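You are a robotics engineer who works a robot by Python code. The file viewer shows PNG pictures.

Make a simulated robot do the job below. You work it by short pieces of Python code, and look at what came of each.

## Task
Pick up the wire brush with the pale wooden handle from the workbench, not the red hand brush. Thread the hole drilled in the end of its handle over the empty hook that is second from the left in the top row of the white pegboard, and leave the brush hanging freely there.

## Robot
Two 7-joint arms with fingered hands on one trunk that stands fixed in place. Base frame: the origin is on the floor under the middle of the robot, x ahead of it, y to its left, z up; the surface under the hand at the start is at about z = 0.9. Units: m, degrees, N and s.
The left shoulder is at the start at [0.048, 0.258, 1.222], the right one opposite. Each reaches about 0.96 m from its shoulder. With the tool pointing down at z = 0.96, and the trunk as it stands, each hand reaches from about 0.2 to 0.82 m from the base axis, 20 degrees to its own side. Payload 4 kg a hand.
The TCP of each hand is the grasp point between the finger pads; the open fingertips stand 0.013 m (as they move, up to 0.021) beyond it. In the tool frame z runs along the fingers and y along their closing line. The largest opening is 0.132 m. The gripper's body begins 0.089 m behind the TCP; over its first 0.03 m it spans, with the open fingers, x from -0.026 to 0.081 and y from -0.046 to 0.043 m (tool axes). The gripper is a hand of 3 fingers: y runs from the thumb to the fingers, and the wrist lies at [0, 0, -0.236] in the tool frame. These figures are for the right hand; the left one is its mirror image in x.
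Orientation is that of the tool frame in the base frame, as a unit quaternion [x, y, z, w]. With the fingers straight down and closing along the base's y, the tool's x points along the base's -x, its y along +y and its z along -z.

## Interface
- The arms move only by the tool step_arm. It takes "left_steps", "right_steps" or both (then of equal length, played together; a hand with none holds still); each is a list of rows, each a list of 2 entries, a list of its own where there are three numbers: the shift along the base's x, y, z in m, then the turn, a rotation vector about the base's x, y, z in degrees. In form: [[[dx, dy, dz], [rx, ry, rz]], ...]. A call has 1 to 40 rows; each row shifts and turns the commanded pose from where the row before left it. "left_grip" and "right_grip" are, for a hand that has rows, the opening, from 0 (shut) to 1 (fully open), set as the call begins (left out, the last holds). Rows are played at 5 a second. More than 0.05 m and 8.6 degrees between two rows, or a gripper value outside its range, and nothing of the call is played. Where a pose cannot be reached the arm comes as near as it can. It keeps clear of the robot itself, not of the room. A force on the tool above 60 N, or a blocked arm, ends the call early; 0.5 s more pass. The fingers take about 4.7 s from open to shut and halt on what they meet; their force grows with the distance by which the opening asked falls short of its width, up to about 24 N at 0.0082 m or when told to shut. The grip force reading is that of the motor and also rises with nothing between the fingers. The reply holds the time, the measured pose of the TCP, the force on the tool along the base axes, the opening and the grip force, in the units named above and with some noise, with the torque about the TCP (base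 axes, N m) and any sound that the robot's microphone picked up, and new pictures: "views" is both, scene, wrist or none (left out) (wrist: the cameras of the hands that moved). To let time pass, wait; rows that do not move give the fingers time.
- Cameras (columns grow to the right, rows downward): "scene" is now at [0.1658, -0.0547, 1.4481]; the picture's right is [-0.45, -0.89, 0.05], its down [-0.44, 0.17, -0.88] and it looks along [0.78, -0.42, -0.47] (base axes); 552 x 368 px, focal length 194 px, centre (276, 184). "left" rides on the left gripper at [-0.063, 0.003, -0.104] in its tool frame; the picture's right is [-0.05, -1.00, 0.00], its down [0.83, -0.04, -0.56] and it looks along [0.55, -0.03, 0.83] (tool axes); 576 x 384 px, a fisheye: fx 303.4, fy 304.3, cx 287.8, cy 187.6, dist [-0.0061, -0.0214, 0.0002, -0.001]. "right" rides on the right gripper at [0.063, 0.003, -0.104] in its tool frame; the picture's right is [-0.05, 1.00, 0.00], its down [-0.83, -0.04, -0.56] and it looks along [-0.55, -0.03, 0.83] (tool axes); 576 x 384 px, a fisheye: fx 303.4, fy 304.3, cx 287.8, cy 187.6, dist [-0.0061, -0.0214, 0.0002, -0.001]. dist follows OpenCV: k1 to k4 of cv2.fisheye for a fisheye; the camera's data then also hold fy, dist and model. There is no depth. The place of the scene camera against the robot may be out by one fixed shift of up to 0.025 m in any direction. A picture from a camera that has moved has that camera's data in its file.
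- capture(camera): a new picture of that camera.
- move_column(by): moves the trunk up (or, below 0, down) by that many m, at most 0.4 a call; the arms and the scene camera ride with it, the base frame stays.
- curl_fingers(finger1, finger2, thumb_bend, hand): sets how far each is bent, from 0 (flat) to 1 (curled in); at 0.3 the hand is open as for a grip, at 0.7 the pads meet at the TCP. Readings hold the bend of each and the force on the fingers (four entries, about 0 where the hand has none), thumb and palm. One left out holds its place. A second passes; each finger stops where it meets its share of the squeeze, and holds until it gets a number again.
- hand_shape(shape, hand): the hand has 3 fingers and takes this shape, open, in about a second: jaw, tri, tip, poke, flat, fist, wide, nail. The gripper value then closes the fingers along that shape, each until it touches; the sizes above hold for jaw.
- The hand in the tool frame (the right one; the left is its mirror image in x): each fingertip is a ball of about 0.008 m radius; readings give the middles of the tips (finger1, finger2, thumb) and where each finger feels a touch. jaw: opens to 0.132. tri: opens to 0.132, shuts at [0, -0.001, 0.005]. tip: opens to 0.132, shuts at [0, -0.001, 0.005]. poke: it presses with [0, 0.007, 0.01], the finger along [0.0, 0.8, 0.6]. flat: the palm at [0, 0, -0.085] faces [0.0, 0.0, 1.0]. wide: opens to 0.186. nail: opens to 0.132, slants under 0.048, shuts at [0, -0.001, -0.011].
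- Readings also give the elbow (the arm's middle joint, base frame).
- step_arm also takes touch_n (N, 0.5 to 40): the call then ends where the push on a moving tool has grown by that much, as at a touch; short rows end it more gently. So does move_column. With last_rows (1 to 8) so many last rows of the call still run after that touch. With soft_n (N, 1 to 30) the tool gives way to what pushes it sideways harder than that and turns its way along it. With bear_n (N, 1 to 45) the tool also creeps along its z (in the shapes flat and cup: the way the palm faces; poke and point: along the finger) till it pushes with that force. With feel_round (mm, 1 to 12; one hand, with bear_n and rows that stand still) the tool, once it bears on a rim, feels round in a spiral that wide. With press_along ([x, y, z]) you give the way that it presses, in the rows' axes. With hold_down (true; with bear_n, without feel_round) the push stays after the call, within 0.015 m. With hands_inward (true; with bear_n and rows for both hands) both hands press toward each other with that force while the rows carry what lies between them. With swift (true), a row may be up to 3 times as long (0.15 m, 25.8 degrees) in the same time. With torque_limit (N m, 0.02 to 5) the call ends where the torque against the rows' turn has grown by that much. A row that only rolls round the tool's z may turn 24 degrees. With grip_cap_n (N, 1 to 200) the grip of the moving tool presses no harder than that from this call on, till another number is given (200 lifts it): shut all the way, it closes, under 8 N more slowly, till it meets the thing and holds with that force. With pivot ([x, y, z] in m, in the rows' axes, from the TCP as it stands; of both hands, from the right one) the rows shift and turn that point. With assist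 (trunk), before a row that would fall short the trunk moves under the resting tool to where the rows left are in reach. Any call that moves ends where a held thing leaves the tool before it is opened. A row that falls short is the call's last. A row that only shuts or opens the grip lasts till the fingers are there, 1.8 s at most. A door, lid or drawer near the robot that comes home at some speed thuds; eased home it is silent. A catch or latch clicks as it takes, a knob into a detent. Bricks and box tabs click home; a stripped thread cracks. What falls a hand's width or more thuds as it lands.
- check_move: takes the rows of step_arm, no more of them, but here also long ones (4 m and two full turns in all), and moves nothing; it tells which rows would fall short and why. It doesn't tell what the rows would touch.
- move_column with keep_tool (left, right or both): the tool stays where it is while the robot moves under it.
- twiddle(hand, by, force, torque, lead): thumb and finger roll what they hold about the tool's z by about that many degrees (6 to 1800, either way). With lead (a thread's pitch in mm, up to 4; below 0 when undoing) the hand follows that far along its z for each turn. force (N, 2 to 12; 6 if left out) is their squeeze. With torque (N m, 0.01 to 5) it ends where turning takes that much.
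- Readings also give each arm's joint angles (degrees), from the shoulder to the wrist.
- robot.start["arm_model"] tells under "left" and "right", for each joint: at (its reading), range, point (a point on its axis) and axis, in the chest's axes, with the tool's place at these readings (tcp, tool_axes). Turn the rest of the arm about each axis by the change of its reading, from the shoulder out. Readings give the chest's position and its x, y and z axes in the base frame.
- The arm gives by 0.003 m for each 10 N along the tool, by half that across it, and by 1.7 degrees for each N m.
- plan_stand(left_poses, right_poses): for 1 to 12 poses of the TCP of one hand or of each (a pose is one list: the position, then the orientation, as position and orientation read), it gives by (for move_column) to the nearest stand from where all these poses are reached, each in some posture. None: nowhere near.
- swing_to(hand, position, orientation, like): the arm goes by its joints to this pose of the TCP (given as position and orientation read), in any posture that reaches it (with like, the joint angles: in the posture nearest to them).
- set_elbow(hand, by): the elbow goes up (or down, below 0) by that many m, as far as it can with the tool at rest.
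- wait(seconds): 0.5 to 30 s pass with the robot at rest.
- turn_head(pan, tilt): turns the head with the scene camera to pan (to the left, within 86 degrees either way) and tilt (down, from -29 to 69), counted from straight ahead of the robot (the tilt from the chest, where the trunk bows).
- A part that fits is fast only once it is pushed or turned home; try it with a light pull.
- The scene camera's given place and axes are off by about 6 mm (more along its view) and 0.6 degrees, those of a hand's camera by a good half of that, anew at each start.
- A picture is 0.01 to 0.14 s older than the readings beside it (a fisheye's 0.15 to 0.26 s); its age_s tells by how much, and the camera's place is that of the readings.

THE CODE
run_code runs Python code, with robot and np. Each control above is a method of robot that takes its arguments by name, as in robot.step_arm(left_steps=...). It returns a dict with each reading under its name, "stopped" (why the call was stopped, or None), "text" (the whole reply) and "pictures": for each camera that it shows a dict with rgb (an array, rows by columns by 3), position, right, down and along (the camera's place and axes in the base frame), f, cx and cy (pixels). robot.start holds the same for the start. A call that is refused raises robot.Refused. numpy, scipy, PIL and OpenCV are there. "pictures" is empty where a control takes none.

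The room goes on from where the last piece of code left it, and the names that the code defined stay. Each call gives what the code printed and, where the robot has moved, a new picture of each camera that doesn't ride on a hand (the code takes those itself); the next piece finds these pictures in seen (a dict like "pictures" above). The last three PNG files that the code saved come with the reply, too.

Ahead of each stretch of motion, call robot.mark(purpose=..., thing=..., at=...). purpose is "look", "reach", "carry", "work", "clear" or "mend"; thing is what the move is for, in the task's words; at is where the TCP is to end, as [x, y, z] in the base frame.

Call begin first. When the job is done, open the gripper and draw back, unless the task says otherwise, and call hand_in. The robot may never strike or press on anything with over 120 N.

Request:
begin()

```text
The code runs in /workdir/runs/start0.
clock: 0.0
left_position: [0.411, 0.2572, 1.4476]
left_orientation: [-0.001, 1.0, 0.0, 0.001]
left_wrist_force: [0.7, -0.6, -0.2]
left_wrist_torque: [-0.03, 0.01, -0.05]
left_grip_width: 0.1317
left_grasp_force: 0.0
left_shape: jaw
left_bend: [0.3, 0.3, 0.3]
left_finger forces: [0.0, 0.1, 0.0, 0.1, 0.0, 0.0]
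left_fingertips: [[-0.0114, 0.0736, 0.0057], [0.0123, 0.0738, 0.0056], [0.0002, -0.0755, 0.0031]]
left_joint angles: [-3.5, 146.6, 38.5, 74.4, -35.9, 114.4, -67.1]
left_elbow: [0.1231, 0.4292, 1.5071]
right_position: [0.3189, -0.2586, 1.3426]
right_orientation: [0.0, 1.0, 0.001, -0.001]
right_wrist_force: [0.1, -0.2, 0.2]
right_wrist_torque: [0.04, -0.04, 0.01]
right_grip_width: 0.1321
right_grasp_force: 0.2
right_shape: jaw
right_bend: [0.3, 0.3, 0.3]
right_finger forces: [0.2, 0.0, 0.1, 0.0, 0.0, 0.1]
right_fingertips: [[0.0121, 0.0747, 0.0044], [-0.0117, 0.0744, 0.005], [-0.0003, -0.0744, 0.0042]]
right_joint angles: [17.4, 137.4, 23.5, 107.8, -33.1, 101.2, 119.9]
right_elbow: [0.0284, -0.4802, 1.4832]
trunk travel left (down, up): [-0.253, 0.209]
chest position: [0.011, 0.0003, 1.2246]
chest axes: [[0.9934, 0.0, -0.1151], [0.0, 1.0, 0.0001], [0.1151, -0.0001, 0.9934]]
head pan, tilt: [-26.6, 21.8]
at 0 s; pictures: scene
```

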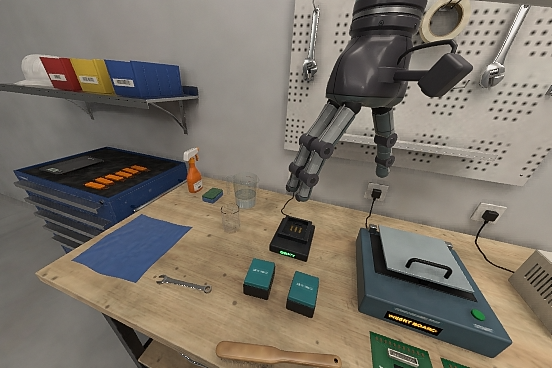

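```python
from PIL import Image
import cv2
print(robot.start.keys())
print(robot.start['arm_model'])
def save(p,name,s=2,crop=None):
    im=Image.fromarray(p['rgb'])
    if crop: im=im.crop(crop)
    im=im.resize((int(im.width*s),int(im.height*s)),Image.BICUBIC); im.save(name)
P={}
for c in ['scene','left','right']:
    r=robot.capture(camera=c)
    p=r['pictures'][c]; P[c+'0']=p
    print({k:v for k,v in p.items() if k!='rgb'})
    save(p,c+'0.png')
```

```text
dict_keys(['stopped', 'text', 'clock', 'left_position', 'left_orientation', 'left_wrist_force', 'left_wrist_torque', 'left_grip_width', 'left_grasp_force', 'left_shape', 'left_bend', 'left_finger forces', 'left_fingertips', 'left_joint angles', 'left_elbow', 'right_position', 'right_orientation', 'right_wrist_force', 'right_wrist_torque', 'right_grip_width', 'right_grasp_force', 'right_shape', 'right_bend', 'right_finger forces', 'right_fingertips', 'right_joint angles', 'right_elbow', 'trunk travel left (down, up)', 'chest position', 'chest axes', 'head pan, tilt', 'pictures', 'arm_model'])
{'left': {'at': [-3.53, 146.56, 38.53, 74.43, -35.88, 114.42, -67.13], 'range': [[-66.0, 170.0], [-23.0, 147.0], [-147.0, 147.0], [2.0, 144.0], [-164.0, 164.0], [-115.0, 115.0], [-172.0, 172.0]], 'point': [[0.0373, 0.1848, 0.0006], [0.0373, 0.2583, 0.0006], [0.0424, 0.3145, 0.0855], [0.0794, 0.4292, 0.2929], [0.1677, 0.4083, 0.3763], [0.3415, 0.2589, 0.5022], [0.3479, 0.2589, 0.4476]], 'axis': [[0.0, -1.0, 0.0001], [0.9982, 0.0, -0.0594], [-0.0496, -0.5512, -0.8329], [0.5962, 0.6527, -0.4674], [-0.7852, 0.3528, -0.5089], [0.385, 0.9218, 0.0449], [-0.1169, 0.0005, 0.9931]], 'slides': [False, False, False, False, False, False, False], 'tcp': [0.3691, 0.2588, 0.2675], 'tool_axes': [[-0.9931, -0.0012, -0.1169], [-0.0011, 1.0, -0.0006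], [0.1169, -0.0005, -0.9931]]}, 'right': {'at': [17.41, 137.37, 23.48, 107.85, -33.05, 101.2, 119.86], 'range': [[-66.0, 170.0], [-23.0, 147.0], [-147.0, 147.0], [2.0, 144.0], [-164.0, 164.0], [-115.0, 115.0], [-172.0, 172.0]], 'point': [[0.0373, -0.1845, 0.0007], [0.0373, -0.258, 0.0007], [0.0147, -0.327, 0.0722], [-0.013, -0.4788, 0.2558], [0.0861, -0.4383, 0.3169], [0.2624, -0.2585, 0.3873], [0.2688, -0.2584, 0.3327]], 'axis': [[0.0, -1.0, 0.0001], [-0.9535, 0.0, -0.3013], [-0.2217, -0.6772, 0.7016], [-0.5671, 0.6749, 0.4722], [0.823, 0.4867, 0.2929], [-0.4929, 0.8682, -0.0577], [0.1171, 0.0005, -0.9931]], 'slides': [False, False, False, False, False, False, False], 'tcp': [0.2901, -0.2584, 0.1526], 'tool_axes': [[-0.9931, 0.0019, -0.1171], [0.0018, 1.0, 0.0007], [0.1171, 0.0005, -0.9931]]}}
{'position': array([ 0.1658, -0.0547,  1.4481]), 'right': array([-0.4452, -0.8939,  0.0514]), 'down': array([-0.4373,  0.1669, -0.8837]), 'along': array([ 0.7814, -0.4159, -0.4652]), 'f': 193.7, 'cx': 276.0, 'cy': 184.0, 'age_s': 0.032}
{'position': array([0.4744, 0.2623, 1.5498]), 'right': array([ 5.410e-02, -9.985e-01,  2.000e-04]), 'down': array([-0.83  , -0.0449,  0.5559]), 'along': array([-0.5551, -0.0302, -0.8313]), 'f': 303.4, 'cx': 287.8, 'cy': 187.6, 'fy': 304.3, 'dist': array([-0.0061, -0.0214,  0.0002, -0.001 ]), 'model': 'fisheye', 'age_s': 0.226}
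{'position': array([ 0.256 , -0.2553,  1.445 ]), 'right': array([5.420e-02, 9.986e-01, 7.000e-04]), 'down': array([ 0.831 , -0.0456,  0.5544]), 'along': array([ 0.5535, -0.0294, -0.8323]), 'f': 303.4, 'cx': 287.8, 'cy': 187.6, 'fy': 304.3, 'dist': array([-0.0061, -0.0214,  0.0002, -0.001 ]), 'model': 'fisheye', 'age_s': 0.218}
at 0 s; pictures: scene0.png, left0.png, right0.png
```

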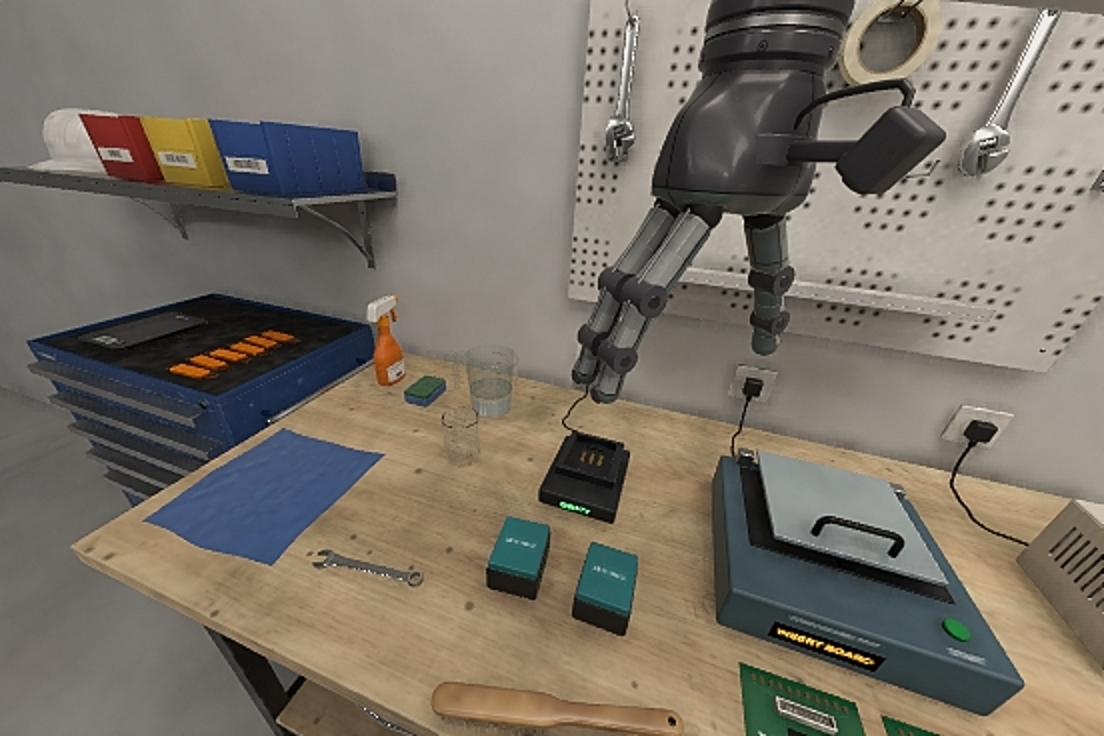

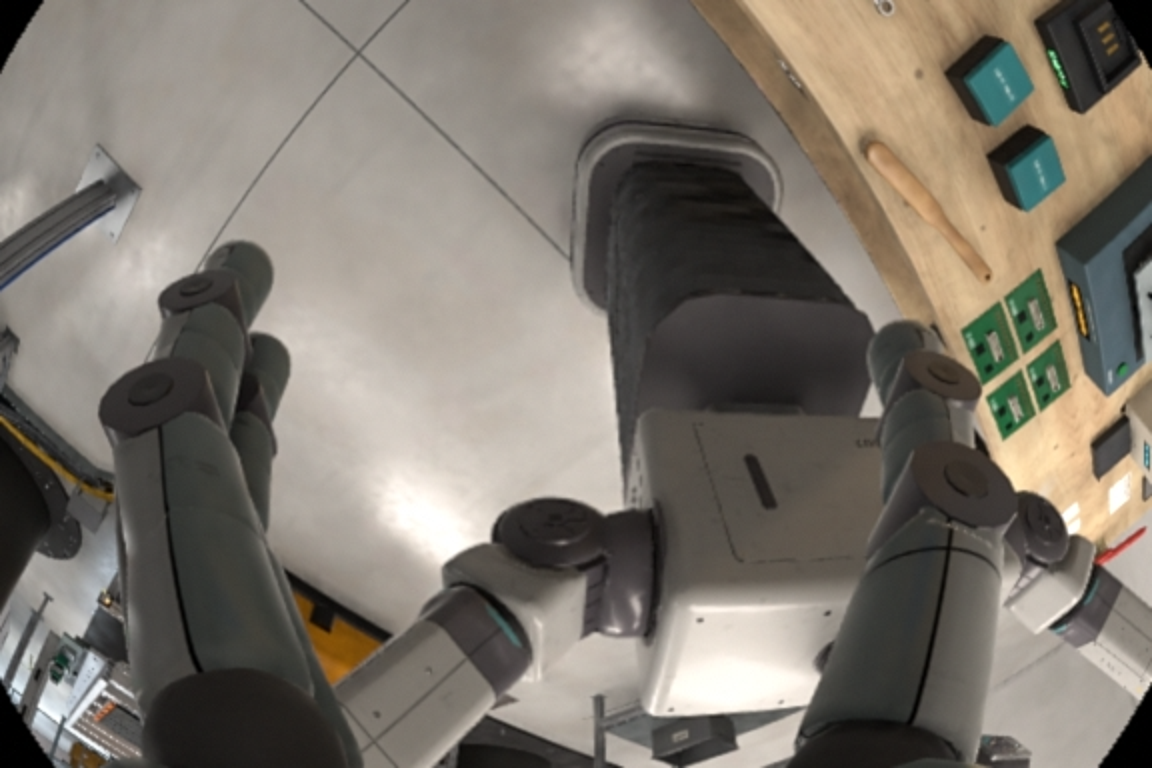

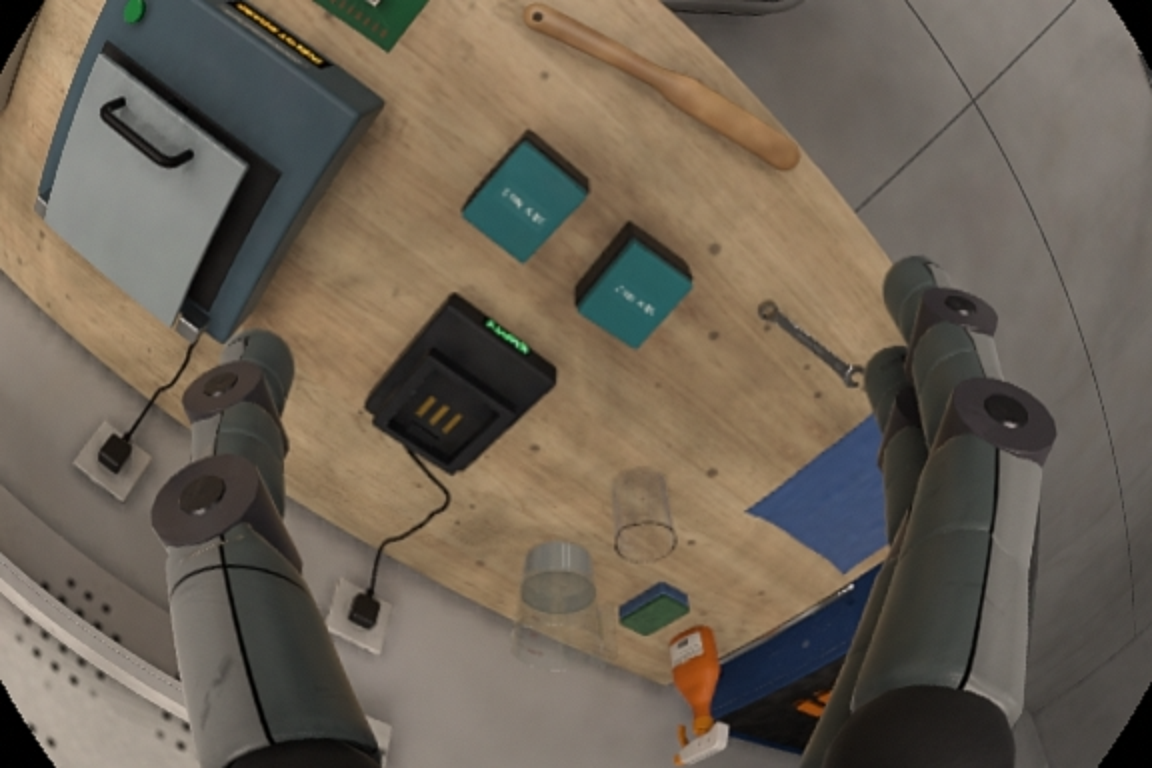

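```python
robot.mark(purpose="look",thing="top row of hooks on the white pegboard",at=robot.start['right_position'])
r=robot.turn_head(pan=-52,tilt=0)
print(r['text'])
p=r['pictures']['scene'];P['s1']=p
print({k:v for k,v in p.items() if k!='rgb'})
save(p,'s1.png',3)
```

```text
clock: 1.3
left_position: [0.411, 0.2574, 1.4472]
left_orientation: [-0.001, 1.0, 0.0, 0.0]
left_wrist_force: [0.8, -0.5, -0.4]
left_wrist_torque: [0.03, 0.03, -0.03]
left_grip_width: 0.1317
left_grasp_force: 0.1
left_shape: jaw
left_bend: [0.3, 0.3, 0.3]
left_finger forces: [0.0, 0.0, 0.0, 0.0, 0.0, 0.1]
left_fingertips: [[-0.0114, 0.0736, 0.0057], [0.0123, 0.0738, 0.0056], [0.0002, -0.0755, 0.0031]]
left_joint angles: [-3.5, 146.5, 38.5, 74.5, -35.9, 114.4, -67.1]
left_elbow: [0.1231, 0.4292, 1.5071]
right_position: [0.3204, -0.2585, 1.3412]
right_orientation: [0.0, 1.0, 0.002, -0.002]
right_wrist_force: [-0.5, -0.2, -1.0]
right_wrist_torque: [0.0, 0.0, 0.01]
right_grip_width: 0.1321
right_grasp_force: 0.0
right_shape: jaw
right_bend: [0.3, 0.3, 0.3]
right_finger forces: [0.1, 0.0, 0.0, 0.0, 0.1, 0.0]
right_fingertips: [[0.0121, 0.0747, 0.0044], [-0.0117, 0.0744, 0.005], [-0.0003, -0.0744, 0.0042]]
right_joint angles: [17.3, 137.4, 23.5, 107.8, -33.0, 101.2, 119.8]
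right_elbow: [0.0278, -0.4791, 1.4838]
trunk travel left (down, up): [-0.253, 0.209]
chest position: [0.0111, 0.0003, 1.2246]
chest axes: [[0.9934, 0.0, -0.1151], [0.0, 1.0, 0.0001], [0.1151, -0.0001, 0.9934]]
head pan, tilt: [-52.0, -0.1]
{'position': array([ 0.1373, -0.0955,  1.4986]), 'right': array([-0.7827, -0.6157,  0.0906]), 'down': array([-1.143e-01, -8.000e-04, -9.934e-01]), 'along': array([ 0.6118, -0.788 , -0.0698]), 'f': 193.7, 'cx': 276.0, 'cy': 184.0, 'age_s': 0.028}
at 1 s; pictures: scene, s1.png
```

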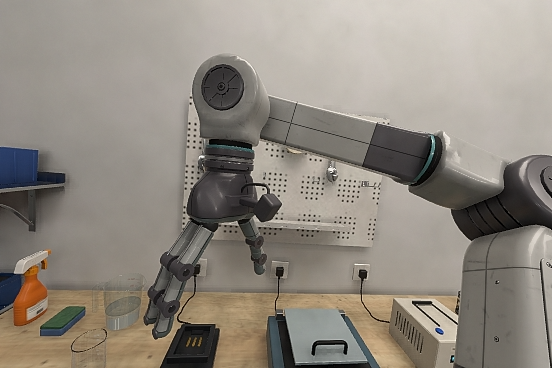

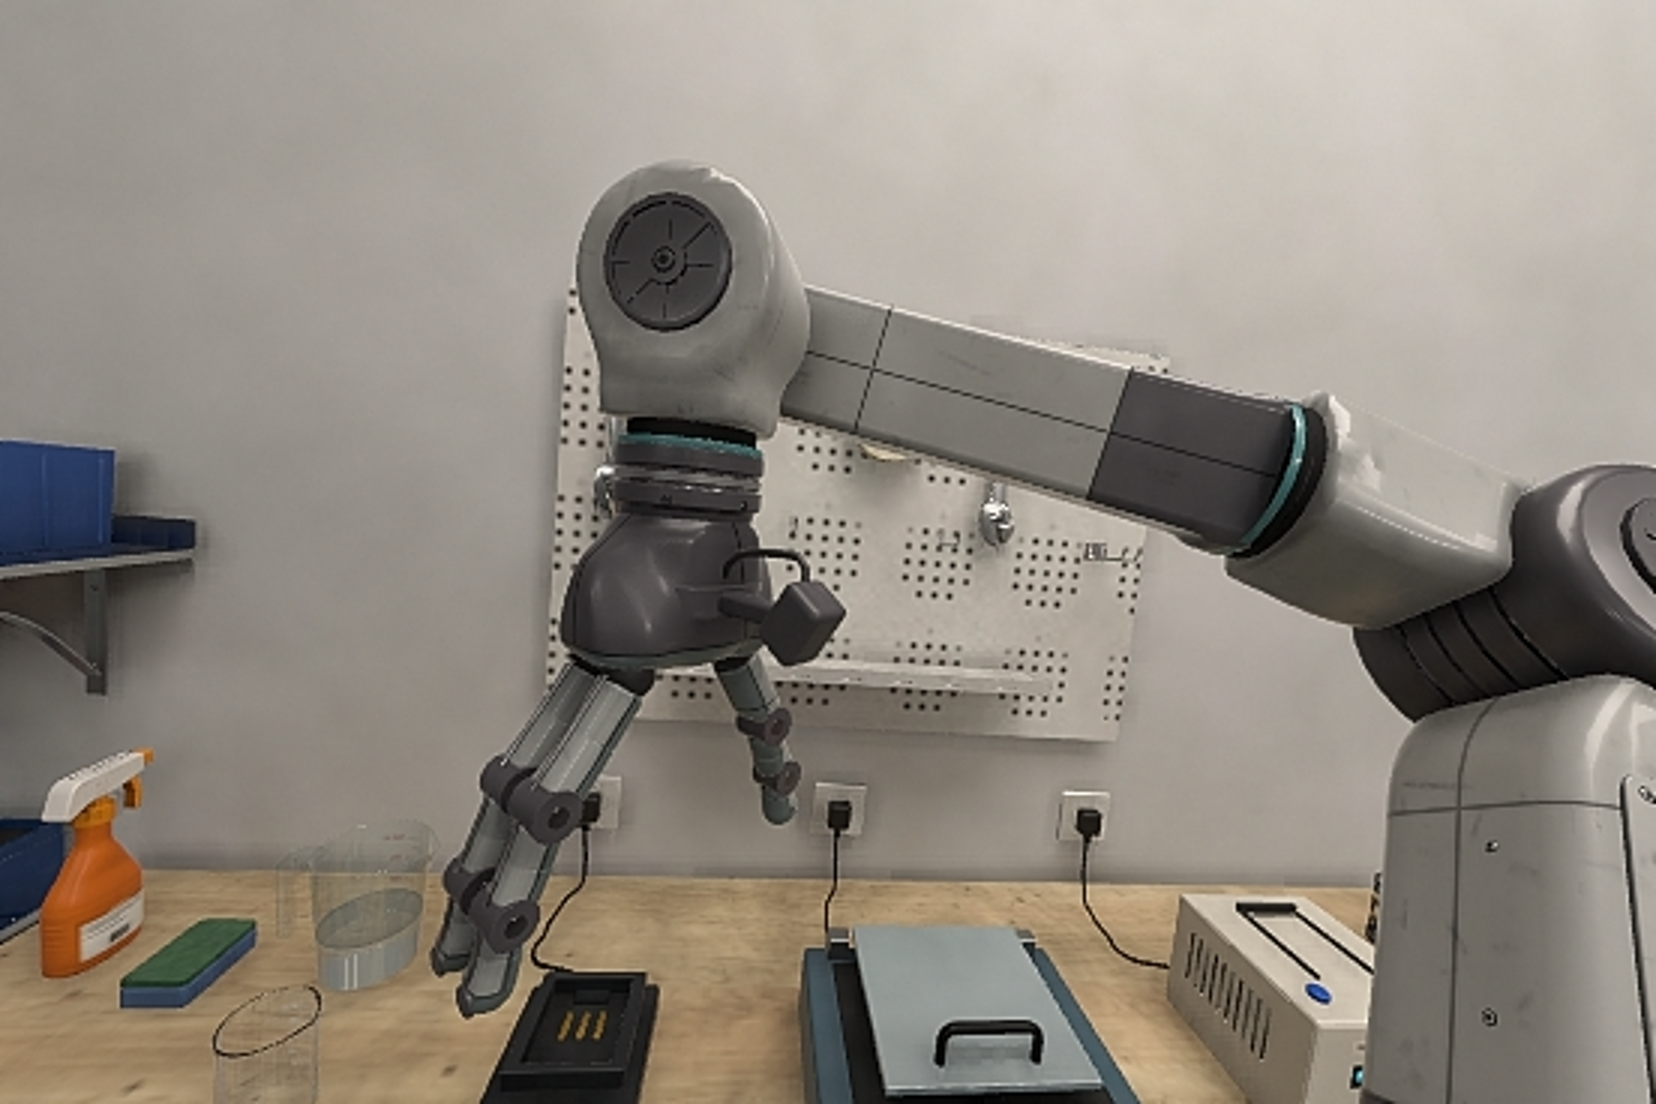

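```python
from scipy.spatial.transform import Rotation as Rot
np.set_printoptions(precision=4,suppress=True)
def ray(p,u,v):
    if p.get('model')=='fisheye':
        x=(u-p['cx'])/p['f'];y=(v-p['cy'])/p['fy'];td=np.hypot(x,y);k=p['dist'];t=td
        for _ in range(30):
            t-= (t*(1+k[0]*t**2+k[1]*t**4+k[2]*t**6+k[3]*t**8)-td)/(1+3*k[0]*t**2+5*k[1]*t**4+7*k[2]*t**6+9*k[3]*t**8)
        d=np.array([x/td*np.sin(t),y/td*np.sin(t),np.cos(t)])
    else: d=np.array([(u-p['cx'])/p['f'],(v-p['cy'])/p['f'],1.])
    d=d[0]*p['right']+d[1]*p['down']+d[2]*p['along']
    return np.array(p['position']),d/np.linalg.norm(d)
def proj(p,X):
    X=np.asarray(X,float)-p['position'];x=X@p['right'];y=X@p['down'];z=X@p['along']
    if p.get('model')=='fisheye':
        rr=np.hypot(x,y);t=np.arctan2(rr,z);k=p['dist'];td=t*(1+k[0]*t**2+k[1]*t**4+k[2]*t**6+k[3]*t**8)
        return np.stack([p['cx']+p['f']*td*x/rr,p['cy']+p['fy']*td*y/rr],-1)
    return np.stack([p['cx']+p['f']*x/z,p['cy']+p['f']*y/z],-1)
def tri(obs):
    A=np.zeros((3,3));b=np.zeros(3)
    for p,u,v in obs:
        o,d=ray(p,u,v);M=np.eye(3)-np.outer(d,d);A+=M;b+=M@o
    X=np.linalg.solve(A,b)
    return X,[np.round(proj(p,X)-[u,v],1) for p,u,v in obs]
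def onz(p,u,v,z):
    o,d=ray(p,u,v);return o+d*(z-o[2])/d[2]
def onplane(p,u,v,n,c):
    o,d=ray(p,u,v);return o+d*(c-o@n)/(d@n)
from PIL import ImageDraw
def zoom(p,name,box,s=8,pts=(),grid=10):
    im=Image.fromarray(p['rgb']).crop(box);im=im.resize((im.width*s,im.height*s),Image.BICUBIC)
    d=ImageDraw.Draw(im)
    for u in range((box[0]//grid+1)*grid,box[2],grid):
        x=(u-box[0]+.5)*s;d.line([x,0,x,8],fill='red');d.text((x+2,8),str(u),fill='red')
    for v in range((box[1]//grid+1)*grid,box[3],grid):
        y=(v-box[1]+.5)*s;d.line([0,y,8,y],fill='red');d.text((10,y-5),str(v),fill='red')
    for u,v in pts:
        x=(u-box[0]+.5)*s;y=(v-box[1]+.5)*s;d.ellipse([x-2,y-2,x+2,y+2],fill='cyan')
    im.save(name)
zoom(P['scene0'],'a.png',(205,325,355,368),8)
zoom(P['right0'],'b.png',(250,0,410,100),8)
zoom(P['left0'],'c.png',(415,55,515,155),8)
```

```text
at 1 s; pictures: a.png, b.png, c.png
```

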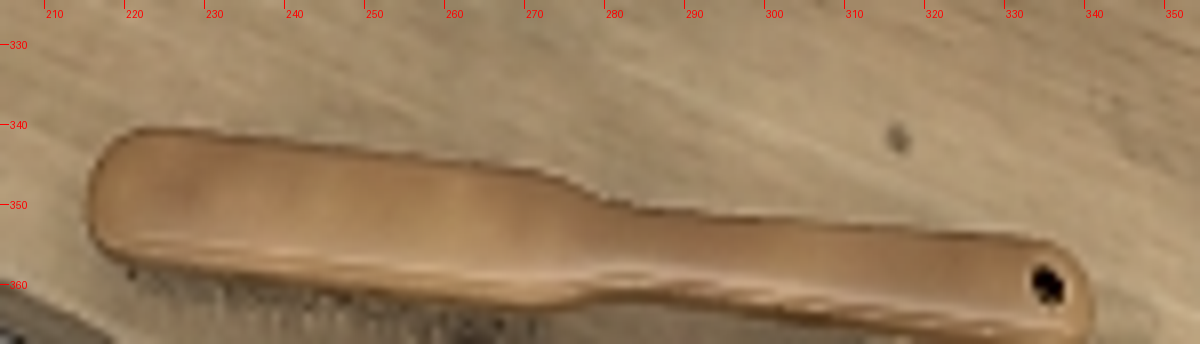

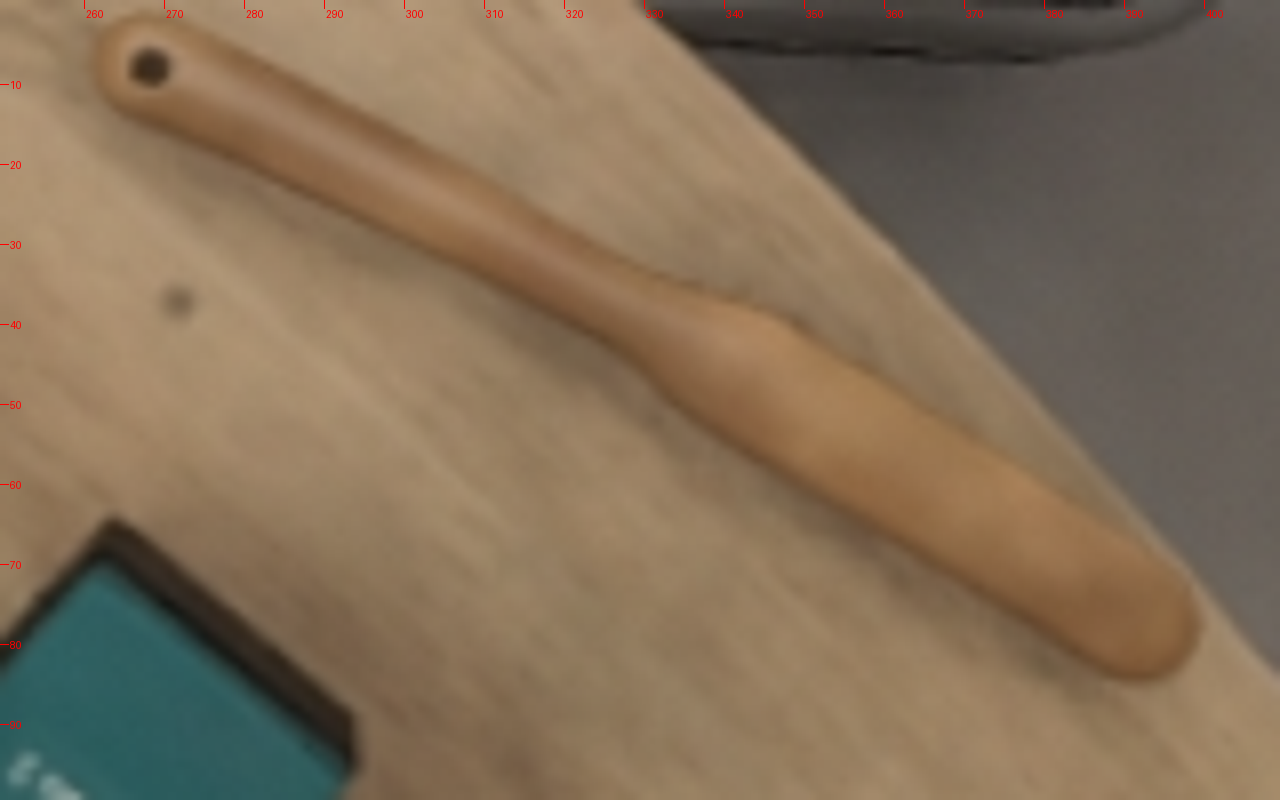

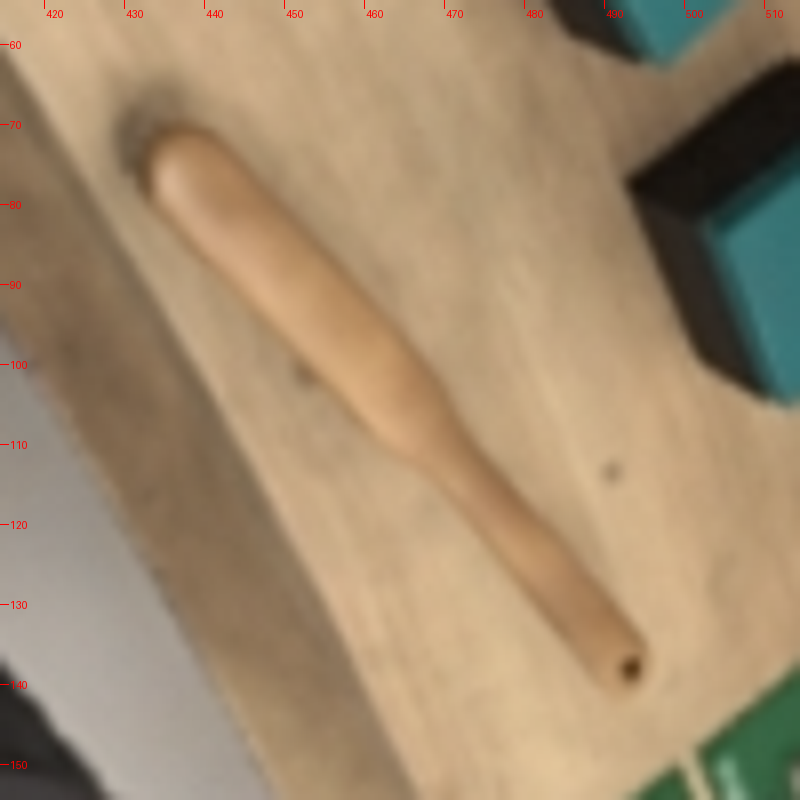

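```python
S,L,R_=P['scene0'],P['left0'],P['right0']
feat={'hole':[(335.4,360),(493.2,138),(268.2,7.9)],
'knot':[(316.7,341.8),(491,113.5),(271.6,37.2)],
'knot2':[(469/2-.25,605/2-.25),(919/2-.25,74/2-.25),(714/2-.25,248/2-.25)],
'ring':[(416/2-.25,578/2-.25),(884/2-.25,6/2-.25),(768/2-.25,310/2-.25)],
'button':[(957/2-.25,629/2-.25),(1122/2-.25,368/2-.25),(134/2-.25,10/2-.25)],
'tip':[(215.5,348.5),(434.5,72),(398,80.5)]}
for k,(a,b,c) in feat.items():
    print(k,tri([(S,*a),(L,*b),(R_,*c)]),'\n   LR',tri([(L,*b),(R_,*c)]))
s1=P['s1']
# wall
for nm,a,b in [('sock2',(753/2,385/2),(113/2,456/2))]:
    print(tri([(S,*a),(R_,*b),(s1,839/3,815/3)]))
for u,v in [(150,870),(700,877),(1100,884),(1350,889)]: print(onz(s1,u/3,v/3,.9))
for u,v in [(0,268),(300,504),(470,600),(660,685)]: print(onz(R_,u/2,v/2,.9))
print('front')
for u,v in [(660,0),(800,145),(880,240)]: print(onz(R_,u/2,v/2,.9))
```

```text
hole (array([ 0.2563, -0.2776,  0.9467]), [array([5.6, 2.9]), array([ 0.4, -1.3]), array([5.1, 2.8])]) 
   LR (array([ 0.2502, -0.2854,  0.9383]), [array([ 0.1, -0.2]), array([ 0.2, -0.5])])
knot (array([ 0.3093, -0.2773,  0.9081]), [array([4.9, 2.5]), array([ 0.4, -1.2]), array([4.9, 2.8])]) 
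   LR (array([ 0.3038, -0.2854,  0.8985]), [array([ 0.1, -0.2]), array([ 0.2, -0.4])])
knot2 (array([ 0.4792, -0.126 ,  0.9098]), [array([3.6, 2.3]), array([ 0.2, -1.1]), array([4.1, 2.9])]) 
   LR (array([ 0.4766, -0.132 ,  0.8998]), [array([ 0. , -0.1]), array([ 0.1, -0.2])])
ring (array([ 0.5466, -0.0666,  0.913 ]), [array([2.8, 2.2]), array([ 0.3, -1. ]), array([3.3, 2.5])]) 
   LR (array([ 0.5452, -0.0711,  0.9036]), [array([ 0., -0.]), array([ 0.1, -0.1])])
button (array([ 0.1696, -0.6137,  1.0001]), [array([5. , 1.1]), array([ 0.5, -0.4]), array([3.4, 1.1])]) 
   LR (array([ 0.1616, -0.6314,  0.9878]), [array([ 0.1, -0.1]), array([ 0.1, -0.3])])
tip (array([ 0.385 , -0.06  ,  0.9383]), [array([4.4, 2.4]), array([-0.4, -0.8]), array([3.9, 3.4])]) 
   LR (array([ 0.3815, -0.0652,  0.9301]), [array([-0.2,  0.3]), array([-0.1,  0.3])])
(array([ 0.6204, -0.8125,  1.0359]), [array([1.5, 0.3]), array([3.1, 2.8]), array([1. , 0.2])])
[ 1.3546 -0.1538  0.9   ]
[ 0.8054 -0.701   0.9   ]
[ 0.3185 -1.1788  0.9   ]
[-0.0298 -1.518   0.9   ]
[ 0.3882 -1.0932  0.9   ]
[ 0.813  -0.6714  0.9   ]
[ 1.0263 -0.4606  0.9   ]
[ 1.3382 -0.1515  0.9   ]
front
[ 0.2401 -0.182   0.9   ]
[ 0.3722 -0.0508  0.9   ]
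[0.468  0.0497 0.9   ]
at 1 s; pictures: none, as the robot has not moved
```

```python
def avg(cam,n=6):
    ps=[robot.capture(camera=cam)['pictures'][cam] for _ in range(n)]
    p=dict(ps[-1]);p['rgb']=np.mean([q['rgb'].astype(float) for q in ps],0).round().astype(np.uint8)
    for k in ['position','right','down','along']: p[k]=np.mean([q[k] for q in ps],0)
    return p
s1=avg('scene');P['s1']=s1
zoom(s1,'a.png',(300,155,395,205),14)
zoom(S,'b.png',(410,0,552,120),8)
from scipy.optimize import least_squares
pts=[(tri([(L,*b),(R_,*c)])[0],a) for k,(a,b,c) in feat.items() if k!='tip']
def corr(p,x):
    q=dict(p);q['position']=p['position']+x[:3]
    M=np.array([p['right'],p['down'],p['along']]).T@Rot.from_rotvec(x[3:6]).as_matrix()
    q['right'],q['down'],q['along']=M.T
    return q
f=lambda x:np.concatenate([proj(corr(S,x),X)-a for X,a in pts]+[x[:3]/.015*.5,x[3:]/.01*.5])
so=least_squares(f,np.zeros(6));print(so.x,so.fun);sc=so.x
nw=np.array([1,-1,0])/2**.5; lw=np.array([1,1,0])/2**.5; up=np.array([0,0,1.])
W=np.array([nw,lw,up])
for nm,p,u,v in [('TL',s1,572/3,282/3),('TR',s1,1170/3,355/3),('BR',s1,1115/3,740/3),('BR',S,1050/2,372/2),('BL',S,569/2,297/2),('hook1',S,632/2,10/2),('tape',S,905/2,5/2),('wr',S,1050/2,10/2)]:
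    X=onplane(corr(p,sc),u,v,nw,1.03);print(nm,X,W@X)
```

```text
[-0.0157 -0.0131 -0.0014 -0.0024 -0.0033 -0.0026] [-0.0762 -0.0305  0.2492  0.1088  0.2742  0.0366 -0.3285 -0.1044 -0.0768
 -0.0032 -0.5217 -0.4361 -0.0466 -0.1201 -0.1665 -0.1276]
TL [ 0.9355 -0.5211  1.7769] [1.03   0.293  1.7769]
TR [ 0.2993 -1.1573  1.788 ] [ 1.03   -0.6067  1.788 ]
BR [ 0.304  -1.1527  1.1644] [ 1.03   -0.6001  1.1644]
BR [ 0.2968 -1.1599  1.1604] [ 1.03   -0.6103  1.1604]
BL [ 0.9382 -0.5184  1.1631] [1.03   0.2968 1.1631]
hook1 [ 0.8858 -0.5708  1.6872] [1.03   0.2227 1.6872]
tape [ 0.6011 -0.8556  1.6783] [ 1.03   -0.18    1.6783]
wr [ 0.4792 -0.9774  1.6665] [ 1.03   -0.3522  1.6665]
at 1 s; pictures: a.png, b.png
```

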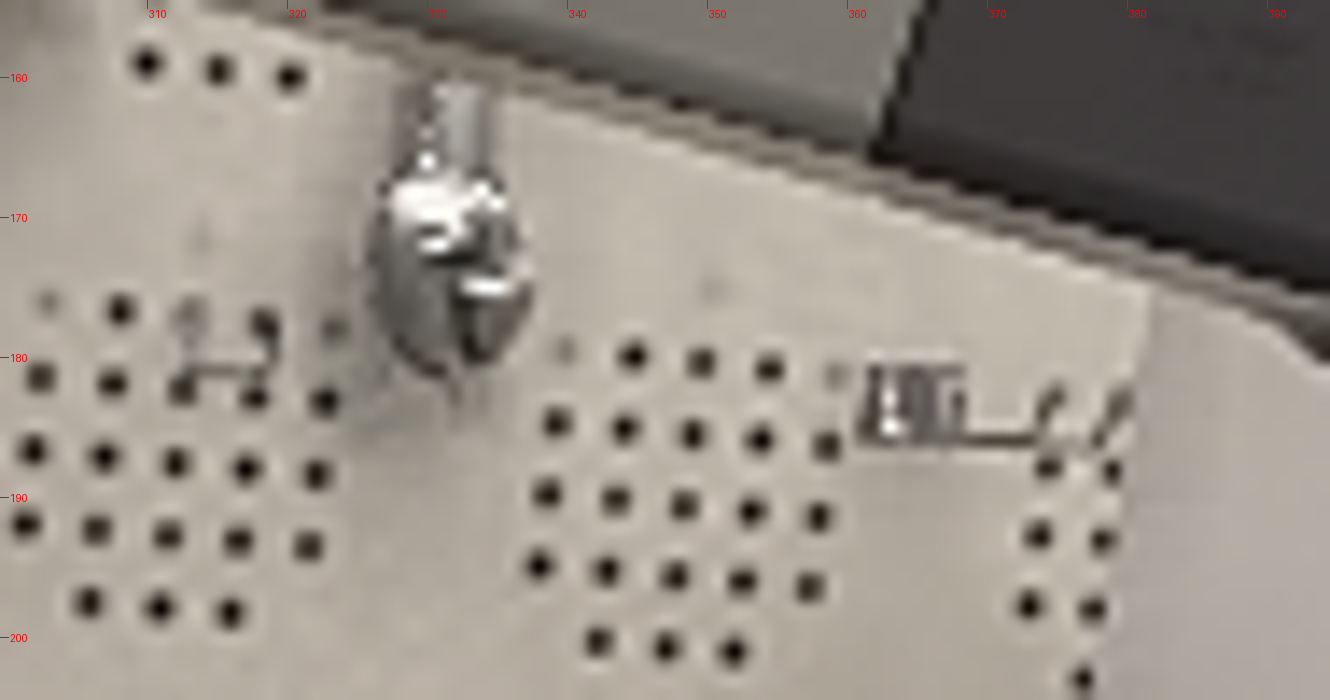

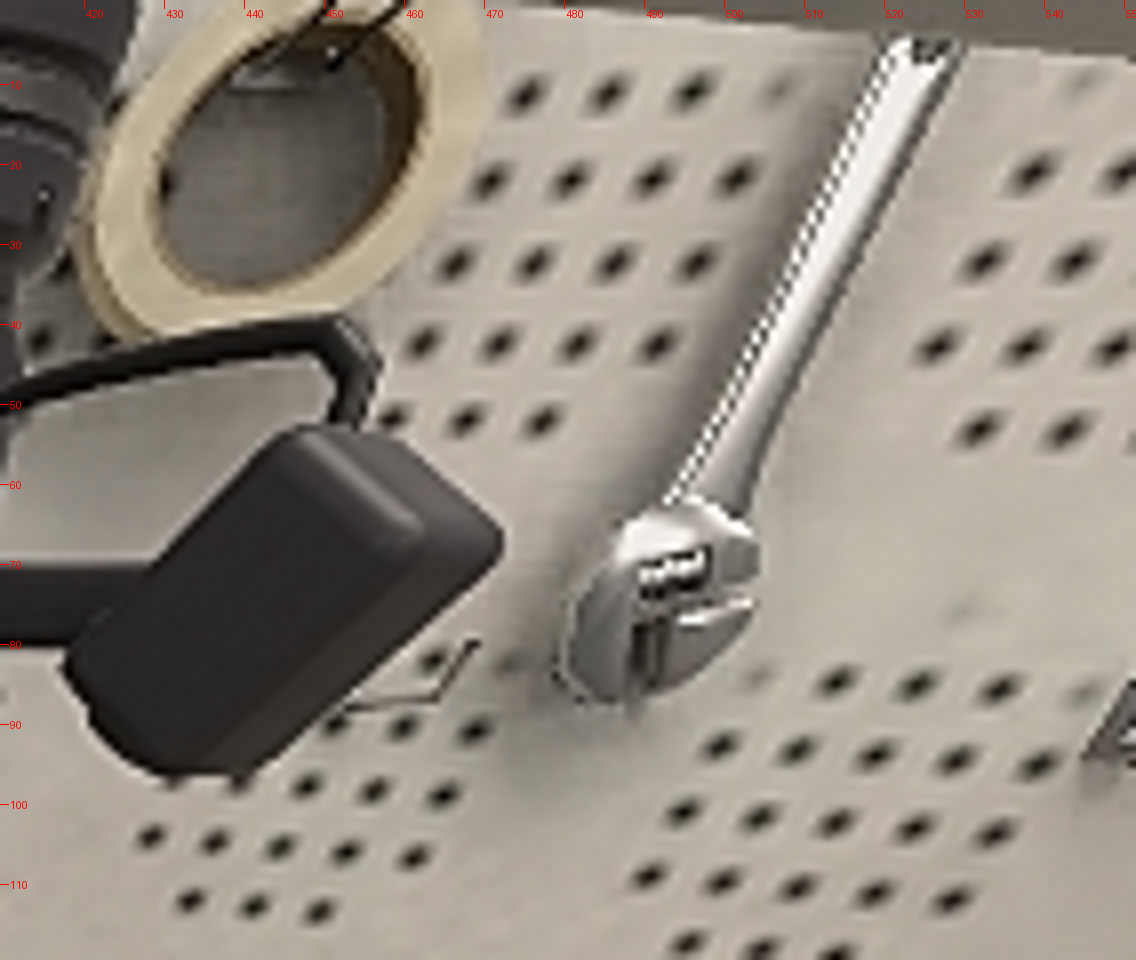

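```python
from scipy.spatial.transform import Slerp
last=r
def pose(r=None):
    r=r or last
    return np.array(r['right_position']),Rot.from_quat(r['right_orientation'])
def frame(u,h,a):
    # u: brush axis toward hole end; h: hole axis pointing away from the hand; a: grip tilt
    a=np.radians(a);z=h*np.cos(a)+u*np.sin(a);x=u*np.cos(a)-h*np.sin(a)
    return Rot.from_matrix(np.array([x,np.cross(z,x),z]).T)
def rows_from(ps,Rs):
    return [[(ps[i+1]-ps[i]).tolist(),(Rs[i+1]*Rs[i].inv()).as_rotvec(degrees=True).tolist()] for i in range(len(ps)-1)]
def line(p0,R0,p1,R1,n=None,via=None,v=.03,w=6):
    rv=(R1*R0.inv()).as_rotvec()
    if n is None: n=int(max(2,np.ceil(1.3*np.linalg.norm(p1-p0)/v),np.ceil(1.3*np.degrees(np.linalg.norm(rv))/w)))
    t=np.linspace(0,1,n+1);s=.5*t+.5*(3*t**2-2*t**3)
    if via is None: via=(p0+p1)/2
    ps=[(1-k)**2*p0+2*k*(1-k)*via+k*k*p1 for k in s]
    return rows_from(ps,[Rot.from_rotvec(rv*k)*R0 for k in s])
H=np.array([.2502,-.2854,.938]);T=np.array([.3815,-.0652,.93])
u=H-T;u[2]=0;u/=np.linalg.norm(u)
Rg=frame(u,-up,20);G=H-.06*u;G[2]=.929
pre=G-.09*Rg.as_matrix()[:,2]
p0,R0=pose()
rows=line(p0,R0,pre,Rg);print(len(rows),pre,G)
print(robot.check_move(right_steps=rows+line(pre,Rg,G,Rg))['text'])
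poses=[]
for b,n in [(50,.95),(0,.95),(0,1.0)]:
    b=np.radians(b);hh=nw*np.cos(b)-up*np.sin(b);uu=up*np.cos(b)+nw*np.sin(b)
    X=W.T@np.array([n,.09,1.69])-.06*uu
    poses.append(X.tolist()+frame(uu,hh,20).as_quat().tolist())
    print(robot.plan_stand(right_poses=poses[-1:])['text'])
print(robot.plan_stand(right_poses=poses+[G.tolist()+Rg.as_quat().tolist()])['text'])
```

```text
15 [ 0.2967 -0.2074  1.0136] [ 0.2809 -0.2339  0.929 ]
every row is in reach
right fingertips at the last pose, as now bent (base frame): [[0.208, -0.207, 0.93], [0.22, -0.188, 0.922], [0.342, -0.274, 0.927]]
by: 0.2
by: 0.2
by: 0.2
by: 0.2
at 1 s; pictures: scene
```

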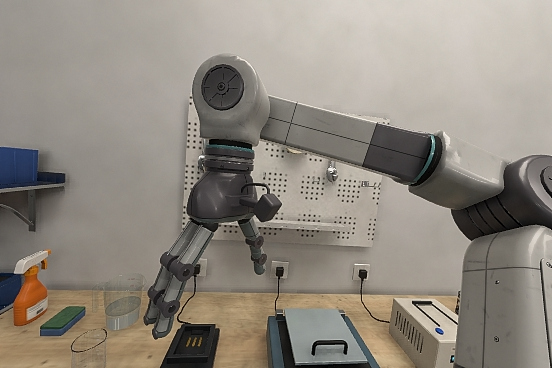

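```python
def show(r):
    global last;last=r
    for k in ['stopped','clock','right_position','right_orientation','right_wrist_force','right_wrist_torque','right_grip_width','right_grasp_force','right_finger forces','right_fingertips','right_joint angles','right_elbow','chest position']: print(k,r.get(k))
    for k in r:
        if k not in robot.start: print('+',k,r[k])
robot.mark(purpose="reach",thing="wire brush with the pale wooden handle",at=G.tolist())
r=robot.step_arm(right_steps=rows,right_grip=0.45);show(r)
P['r1']=avg('right');P['r1']['pose']=pose();save(P['r1'],'a.png')
P['s2']=avg('scene');zoom(P['s2'],'b.png',(170,80,400,255),6)
```

```text
stopped None
clock 5.4
right_position [0.2947, -0.2092, 1.0157]
right_orientation [-0.485, 0.857, -0.088, -0.149]
right_wrist_force [0.2, -0.3, -0.5]
right_wrist_torque [0.0, 0.03, 0.0]
right_grip_width 0.059
right_grasp_force 0.1
right_finger forces [0.1, 0.0, 0.0, 0.0, 0.0, 0.0]
right_fingertips [[0.0121, 0.037, 0.0059], [-0.0125, 0.0371, 0.005], [0.0002, -0.038, 0.0038]]
right_joint angles [-37.9, 138.0, 45.4, 130.4, -66.4, 82.3, 100.4]
right_elbow [0.2507, -0.4678, 1.3959]
chest position [0.0114, -0.0014, 1.2255]
+ right joints allow a turn about the tool's z of [70.0, -270.0]
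at 5 s; pictures: scene, a.png, b.png
```

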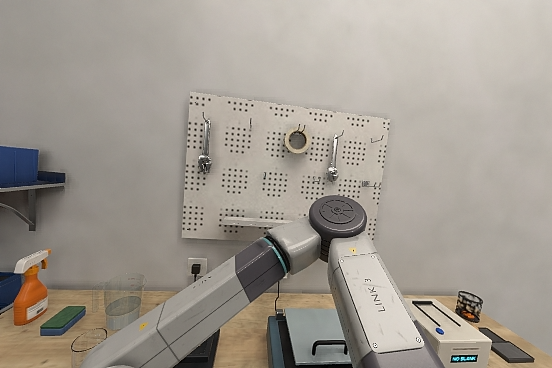

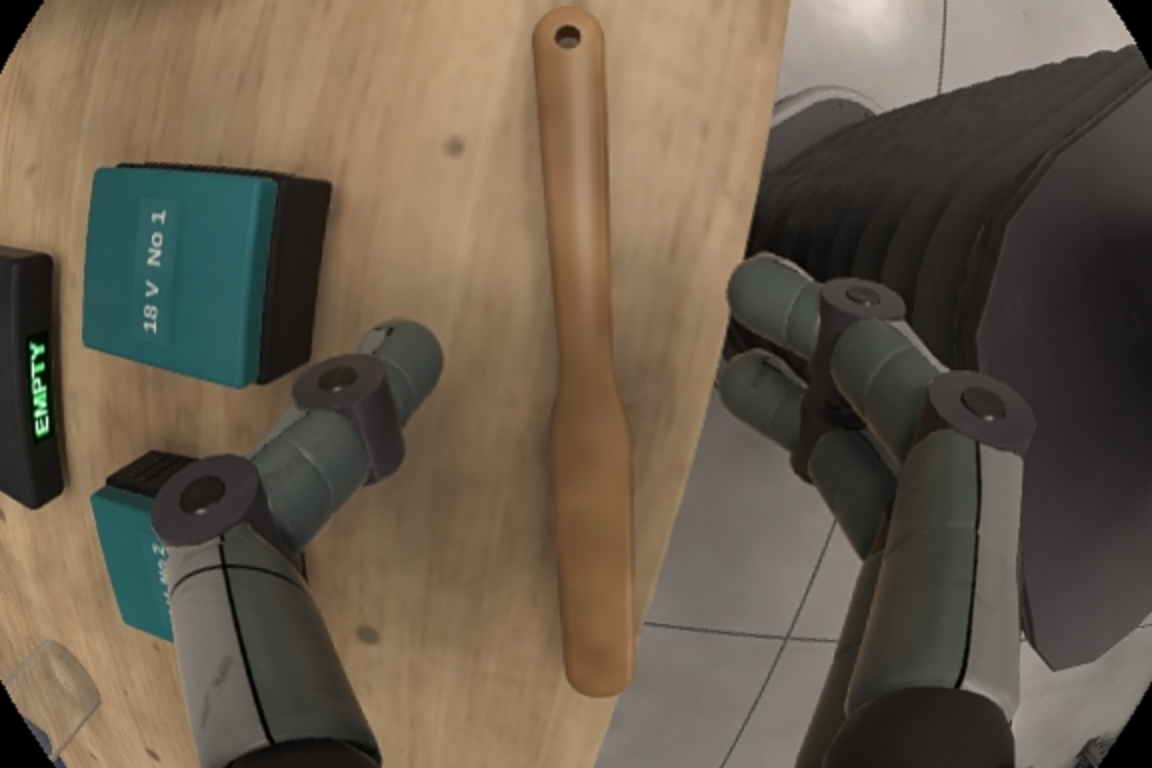

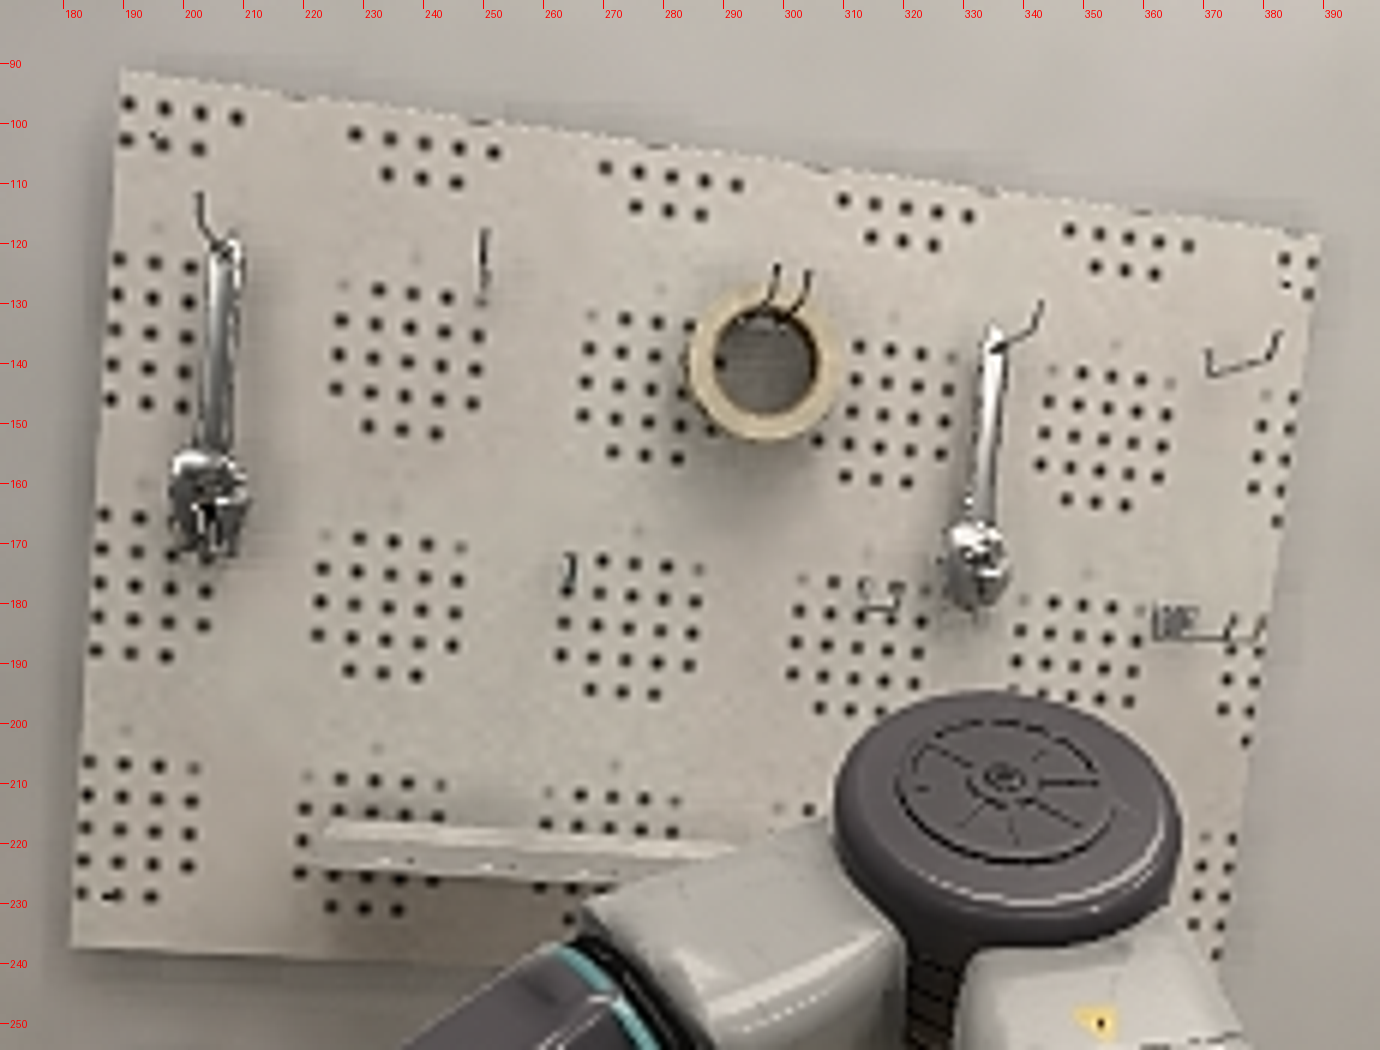

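```python
r1=P['r1'];s2=P['s2']
zoom(r1,'a.png',(255,0,315,50),18,grid=5)
zoom(r1,'b.png',(150,100,470,360),4,grid=20)
zoom(s2,'c.png',(325,120,390,155),18,grid=5)
print(r['text'])
print({k:v for k,v in r1.items() if k!='rgb'})
print('hole',tri([(L,493.2,138),(R_,268.2,7.9),(r1,283.7,18.2)]))
print('knot',tri([(L,491,113.5),(R_,271.6,37.2),(r1,227.2,73)]))
print('knot2',tri([(L,*feat['knot2'][1]),(R_,*feat['knot2'][2]),(r1,183.5,317)]))
print('tip',tri([(L,434.5,72),(R_,398,80.5),(r1,300,347.5)]))
for nm,uv,n in [('root',(250,127.5),1.03),('tip',(250.4,117.5),.96)]:
    X=onplane(corr(s2,sc),*uv,nw,n);print(nm,X,W@X)
```

```text
clock: 5.4
left_position: [0.4109, 0.2595, 1.4469]
left_orientation: [-0.001, 1.0, 0.0, 0.0]
left_wrist_force: [0.6, 0.1, -1.0]
left_wrist_torque: [-0.04, -0.01, -0.02]
left_grip_width: 0.1317
left_grasp_force: 0.1
left_shape: jaw
left_bend: [0.3, 0.3, 0.3]
left_finger forces: [0.1, 0.0, 0.0, 0.1, 0.1, 0.0]
left_fingertips: [[-0.0114, 0.0736, 0.0057], [0.0123, 0.0738, 0.0056], [0.0002, -0.0755, 0.0031]]
left_joint angles: [-3.4, 146.5, 38.5, 74.5, -35.9, 114.5, -67.1]
left_elbow: [0.1231, 0.4292, 1.5071]
right_position: [0.2947, -0.2092, 1.0157]
right_orientation: [-0.485, 0.857, -0.088, -0.149]
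right_wrist_force: [0.2, -0.3, -0.5]
right_wrist_torque: [0.0, 0.03, 0.0]
right_grip_width: 0.059
right_grasp_force: 0.1
right_shape: jaw
right_bend: [0.52, 0.52, 0.52]
right_finger forces: [0.1, 0.0, 0.0, 0.0, 0.0, 0.0]
right_fingertips: [[0.0121, 0.037, 0.0059], [-0.0125, 0.0371, 0.005], [0.0002, -0.038, 0.0038]]
right_joint angles: [-37.9, 138.0, 45.4, 130.4, -66.4, 82.3, 100.4]
right_elbow: [0.2507, -0.4678, 1.3959]
right joints allow a turn about the tool's z of: [70.0, -270.0]
trunk travel left (down, up): [-0.253, 0.209]
chest position: [0.0114, -0.0014, 1.2255]
chest axes: [[0.9932, 0.0, -0.1163], [0.0, 1.0, -0.0002], [0.1163, 0.0002, 0.9932]]
head pan, tilt: [-52.0, -0.1]
{'position': array([ 0.2782, -0.2266,  1.1345]), 'right': array([-0.8313,  0.5552, -0.0241]), 'down': array([0.5345, 0.8106, 0.2391]), 'along': array([ 0.1523,  0.1859, -0.9707]), 'f': 303.4, 'cx': 287.8, 'cy': 187.6, 'fy': 304.3, 'dist': array([-0.0061, -0.0214,  0.0002, -0.001 ]), 'model': 'fisheye', 'age_s': 0.242, 'pose': (array([ 0.2947, -0.2092,  1.0157]), Rotation.from_matrix(array([[-0.485 , -0.8578, -0.1701],
                            [-0.8054,  0.5139, -0.2955],
                            [ 0.3409, -0.0063, -0.9401]])))}
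hole (array([ 0.2497, -0.2849,  0.9385]), [array([ 0., -0.]), array([ 0.4, -0.8]), array([-2. ,  0.1])])
knot (array([ 0.3038, -0.2848,  0.8987]), [array([ 0. , -0.2]), array([ 0.5, -0.4]), array([-0.7, -0.8])])
knot2 (array([ 0.4762, -0.1306,  0.9026]), [array([0.1, 0.1]), array([1.1, 0.1]), array([-0.8, -1.6])])
tip (array([ 0.3812, -0.0641,  0.9333]), [array([-0.1,  0.6]), array([1.1, 0.6]), array([-1.5, -1.7])])
root [ 0.7571 -0.6995  1.6686] [1.03   0.0408 1.6686]
tip [ 0.7071 -0.6505  1.6937] [0.96   0.04   1.6937]
at 5 s; pictures: a.png, b.png, c.png
```

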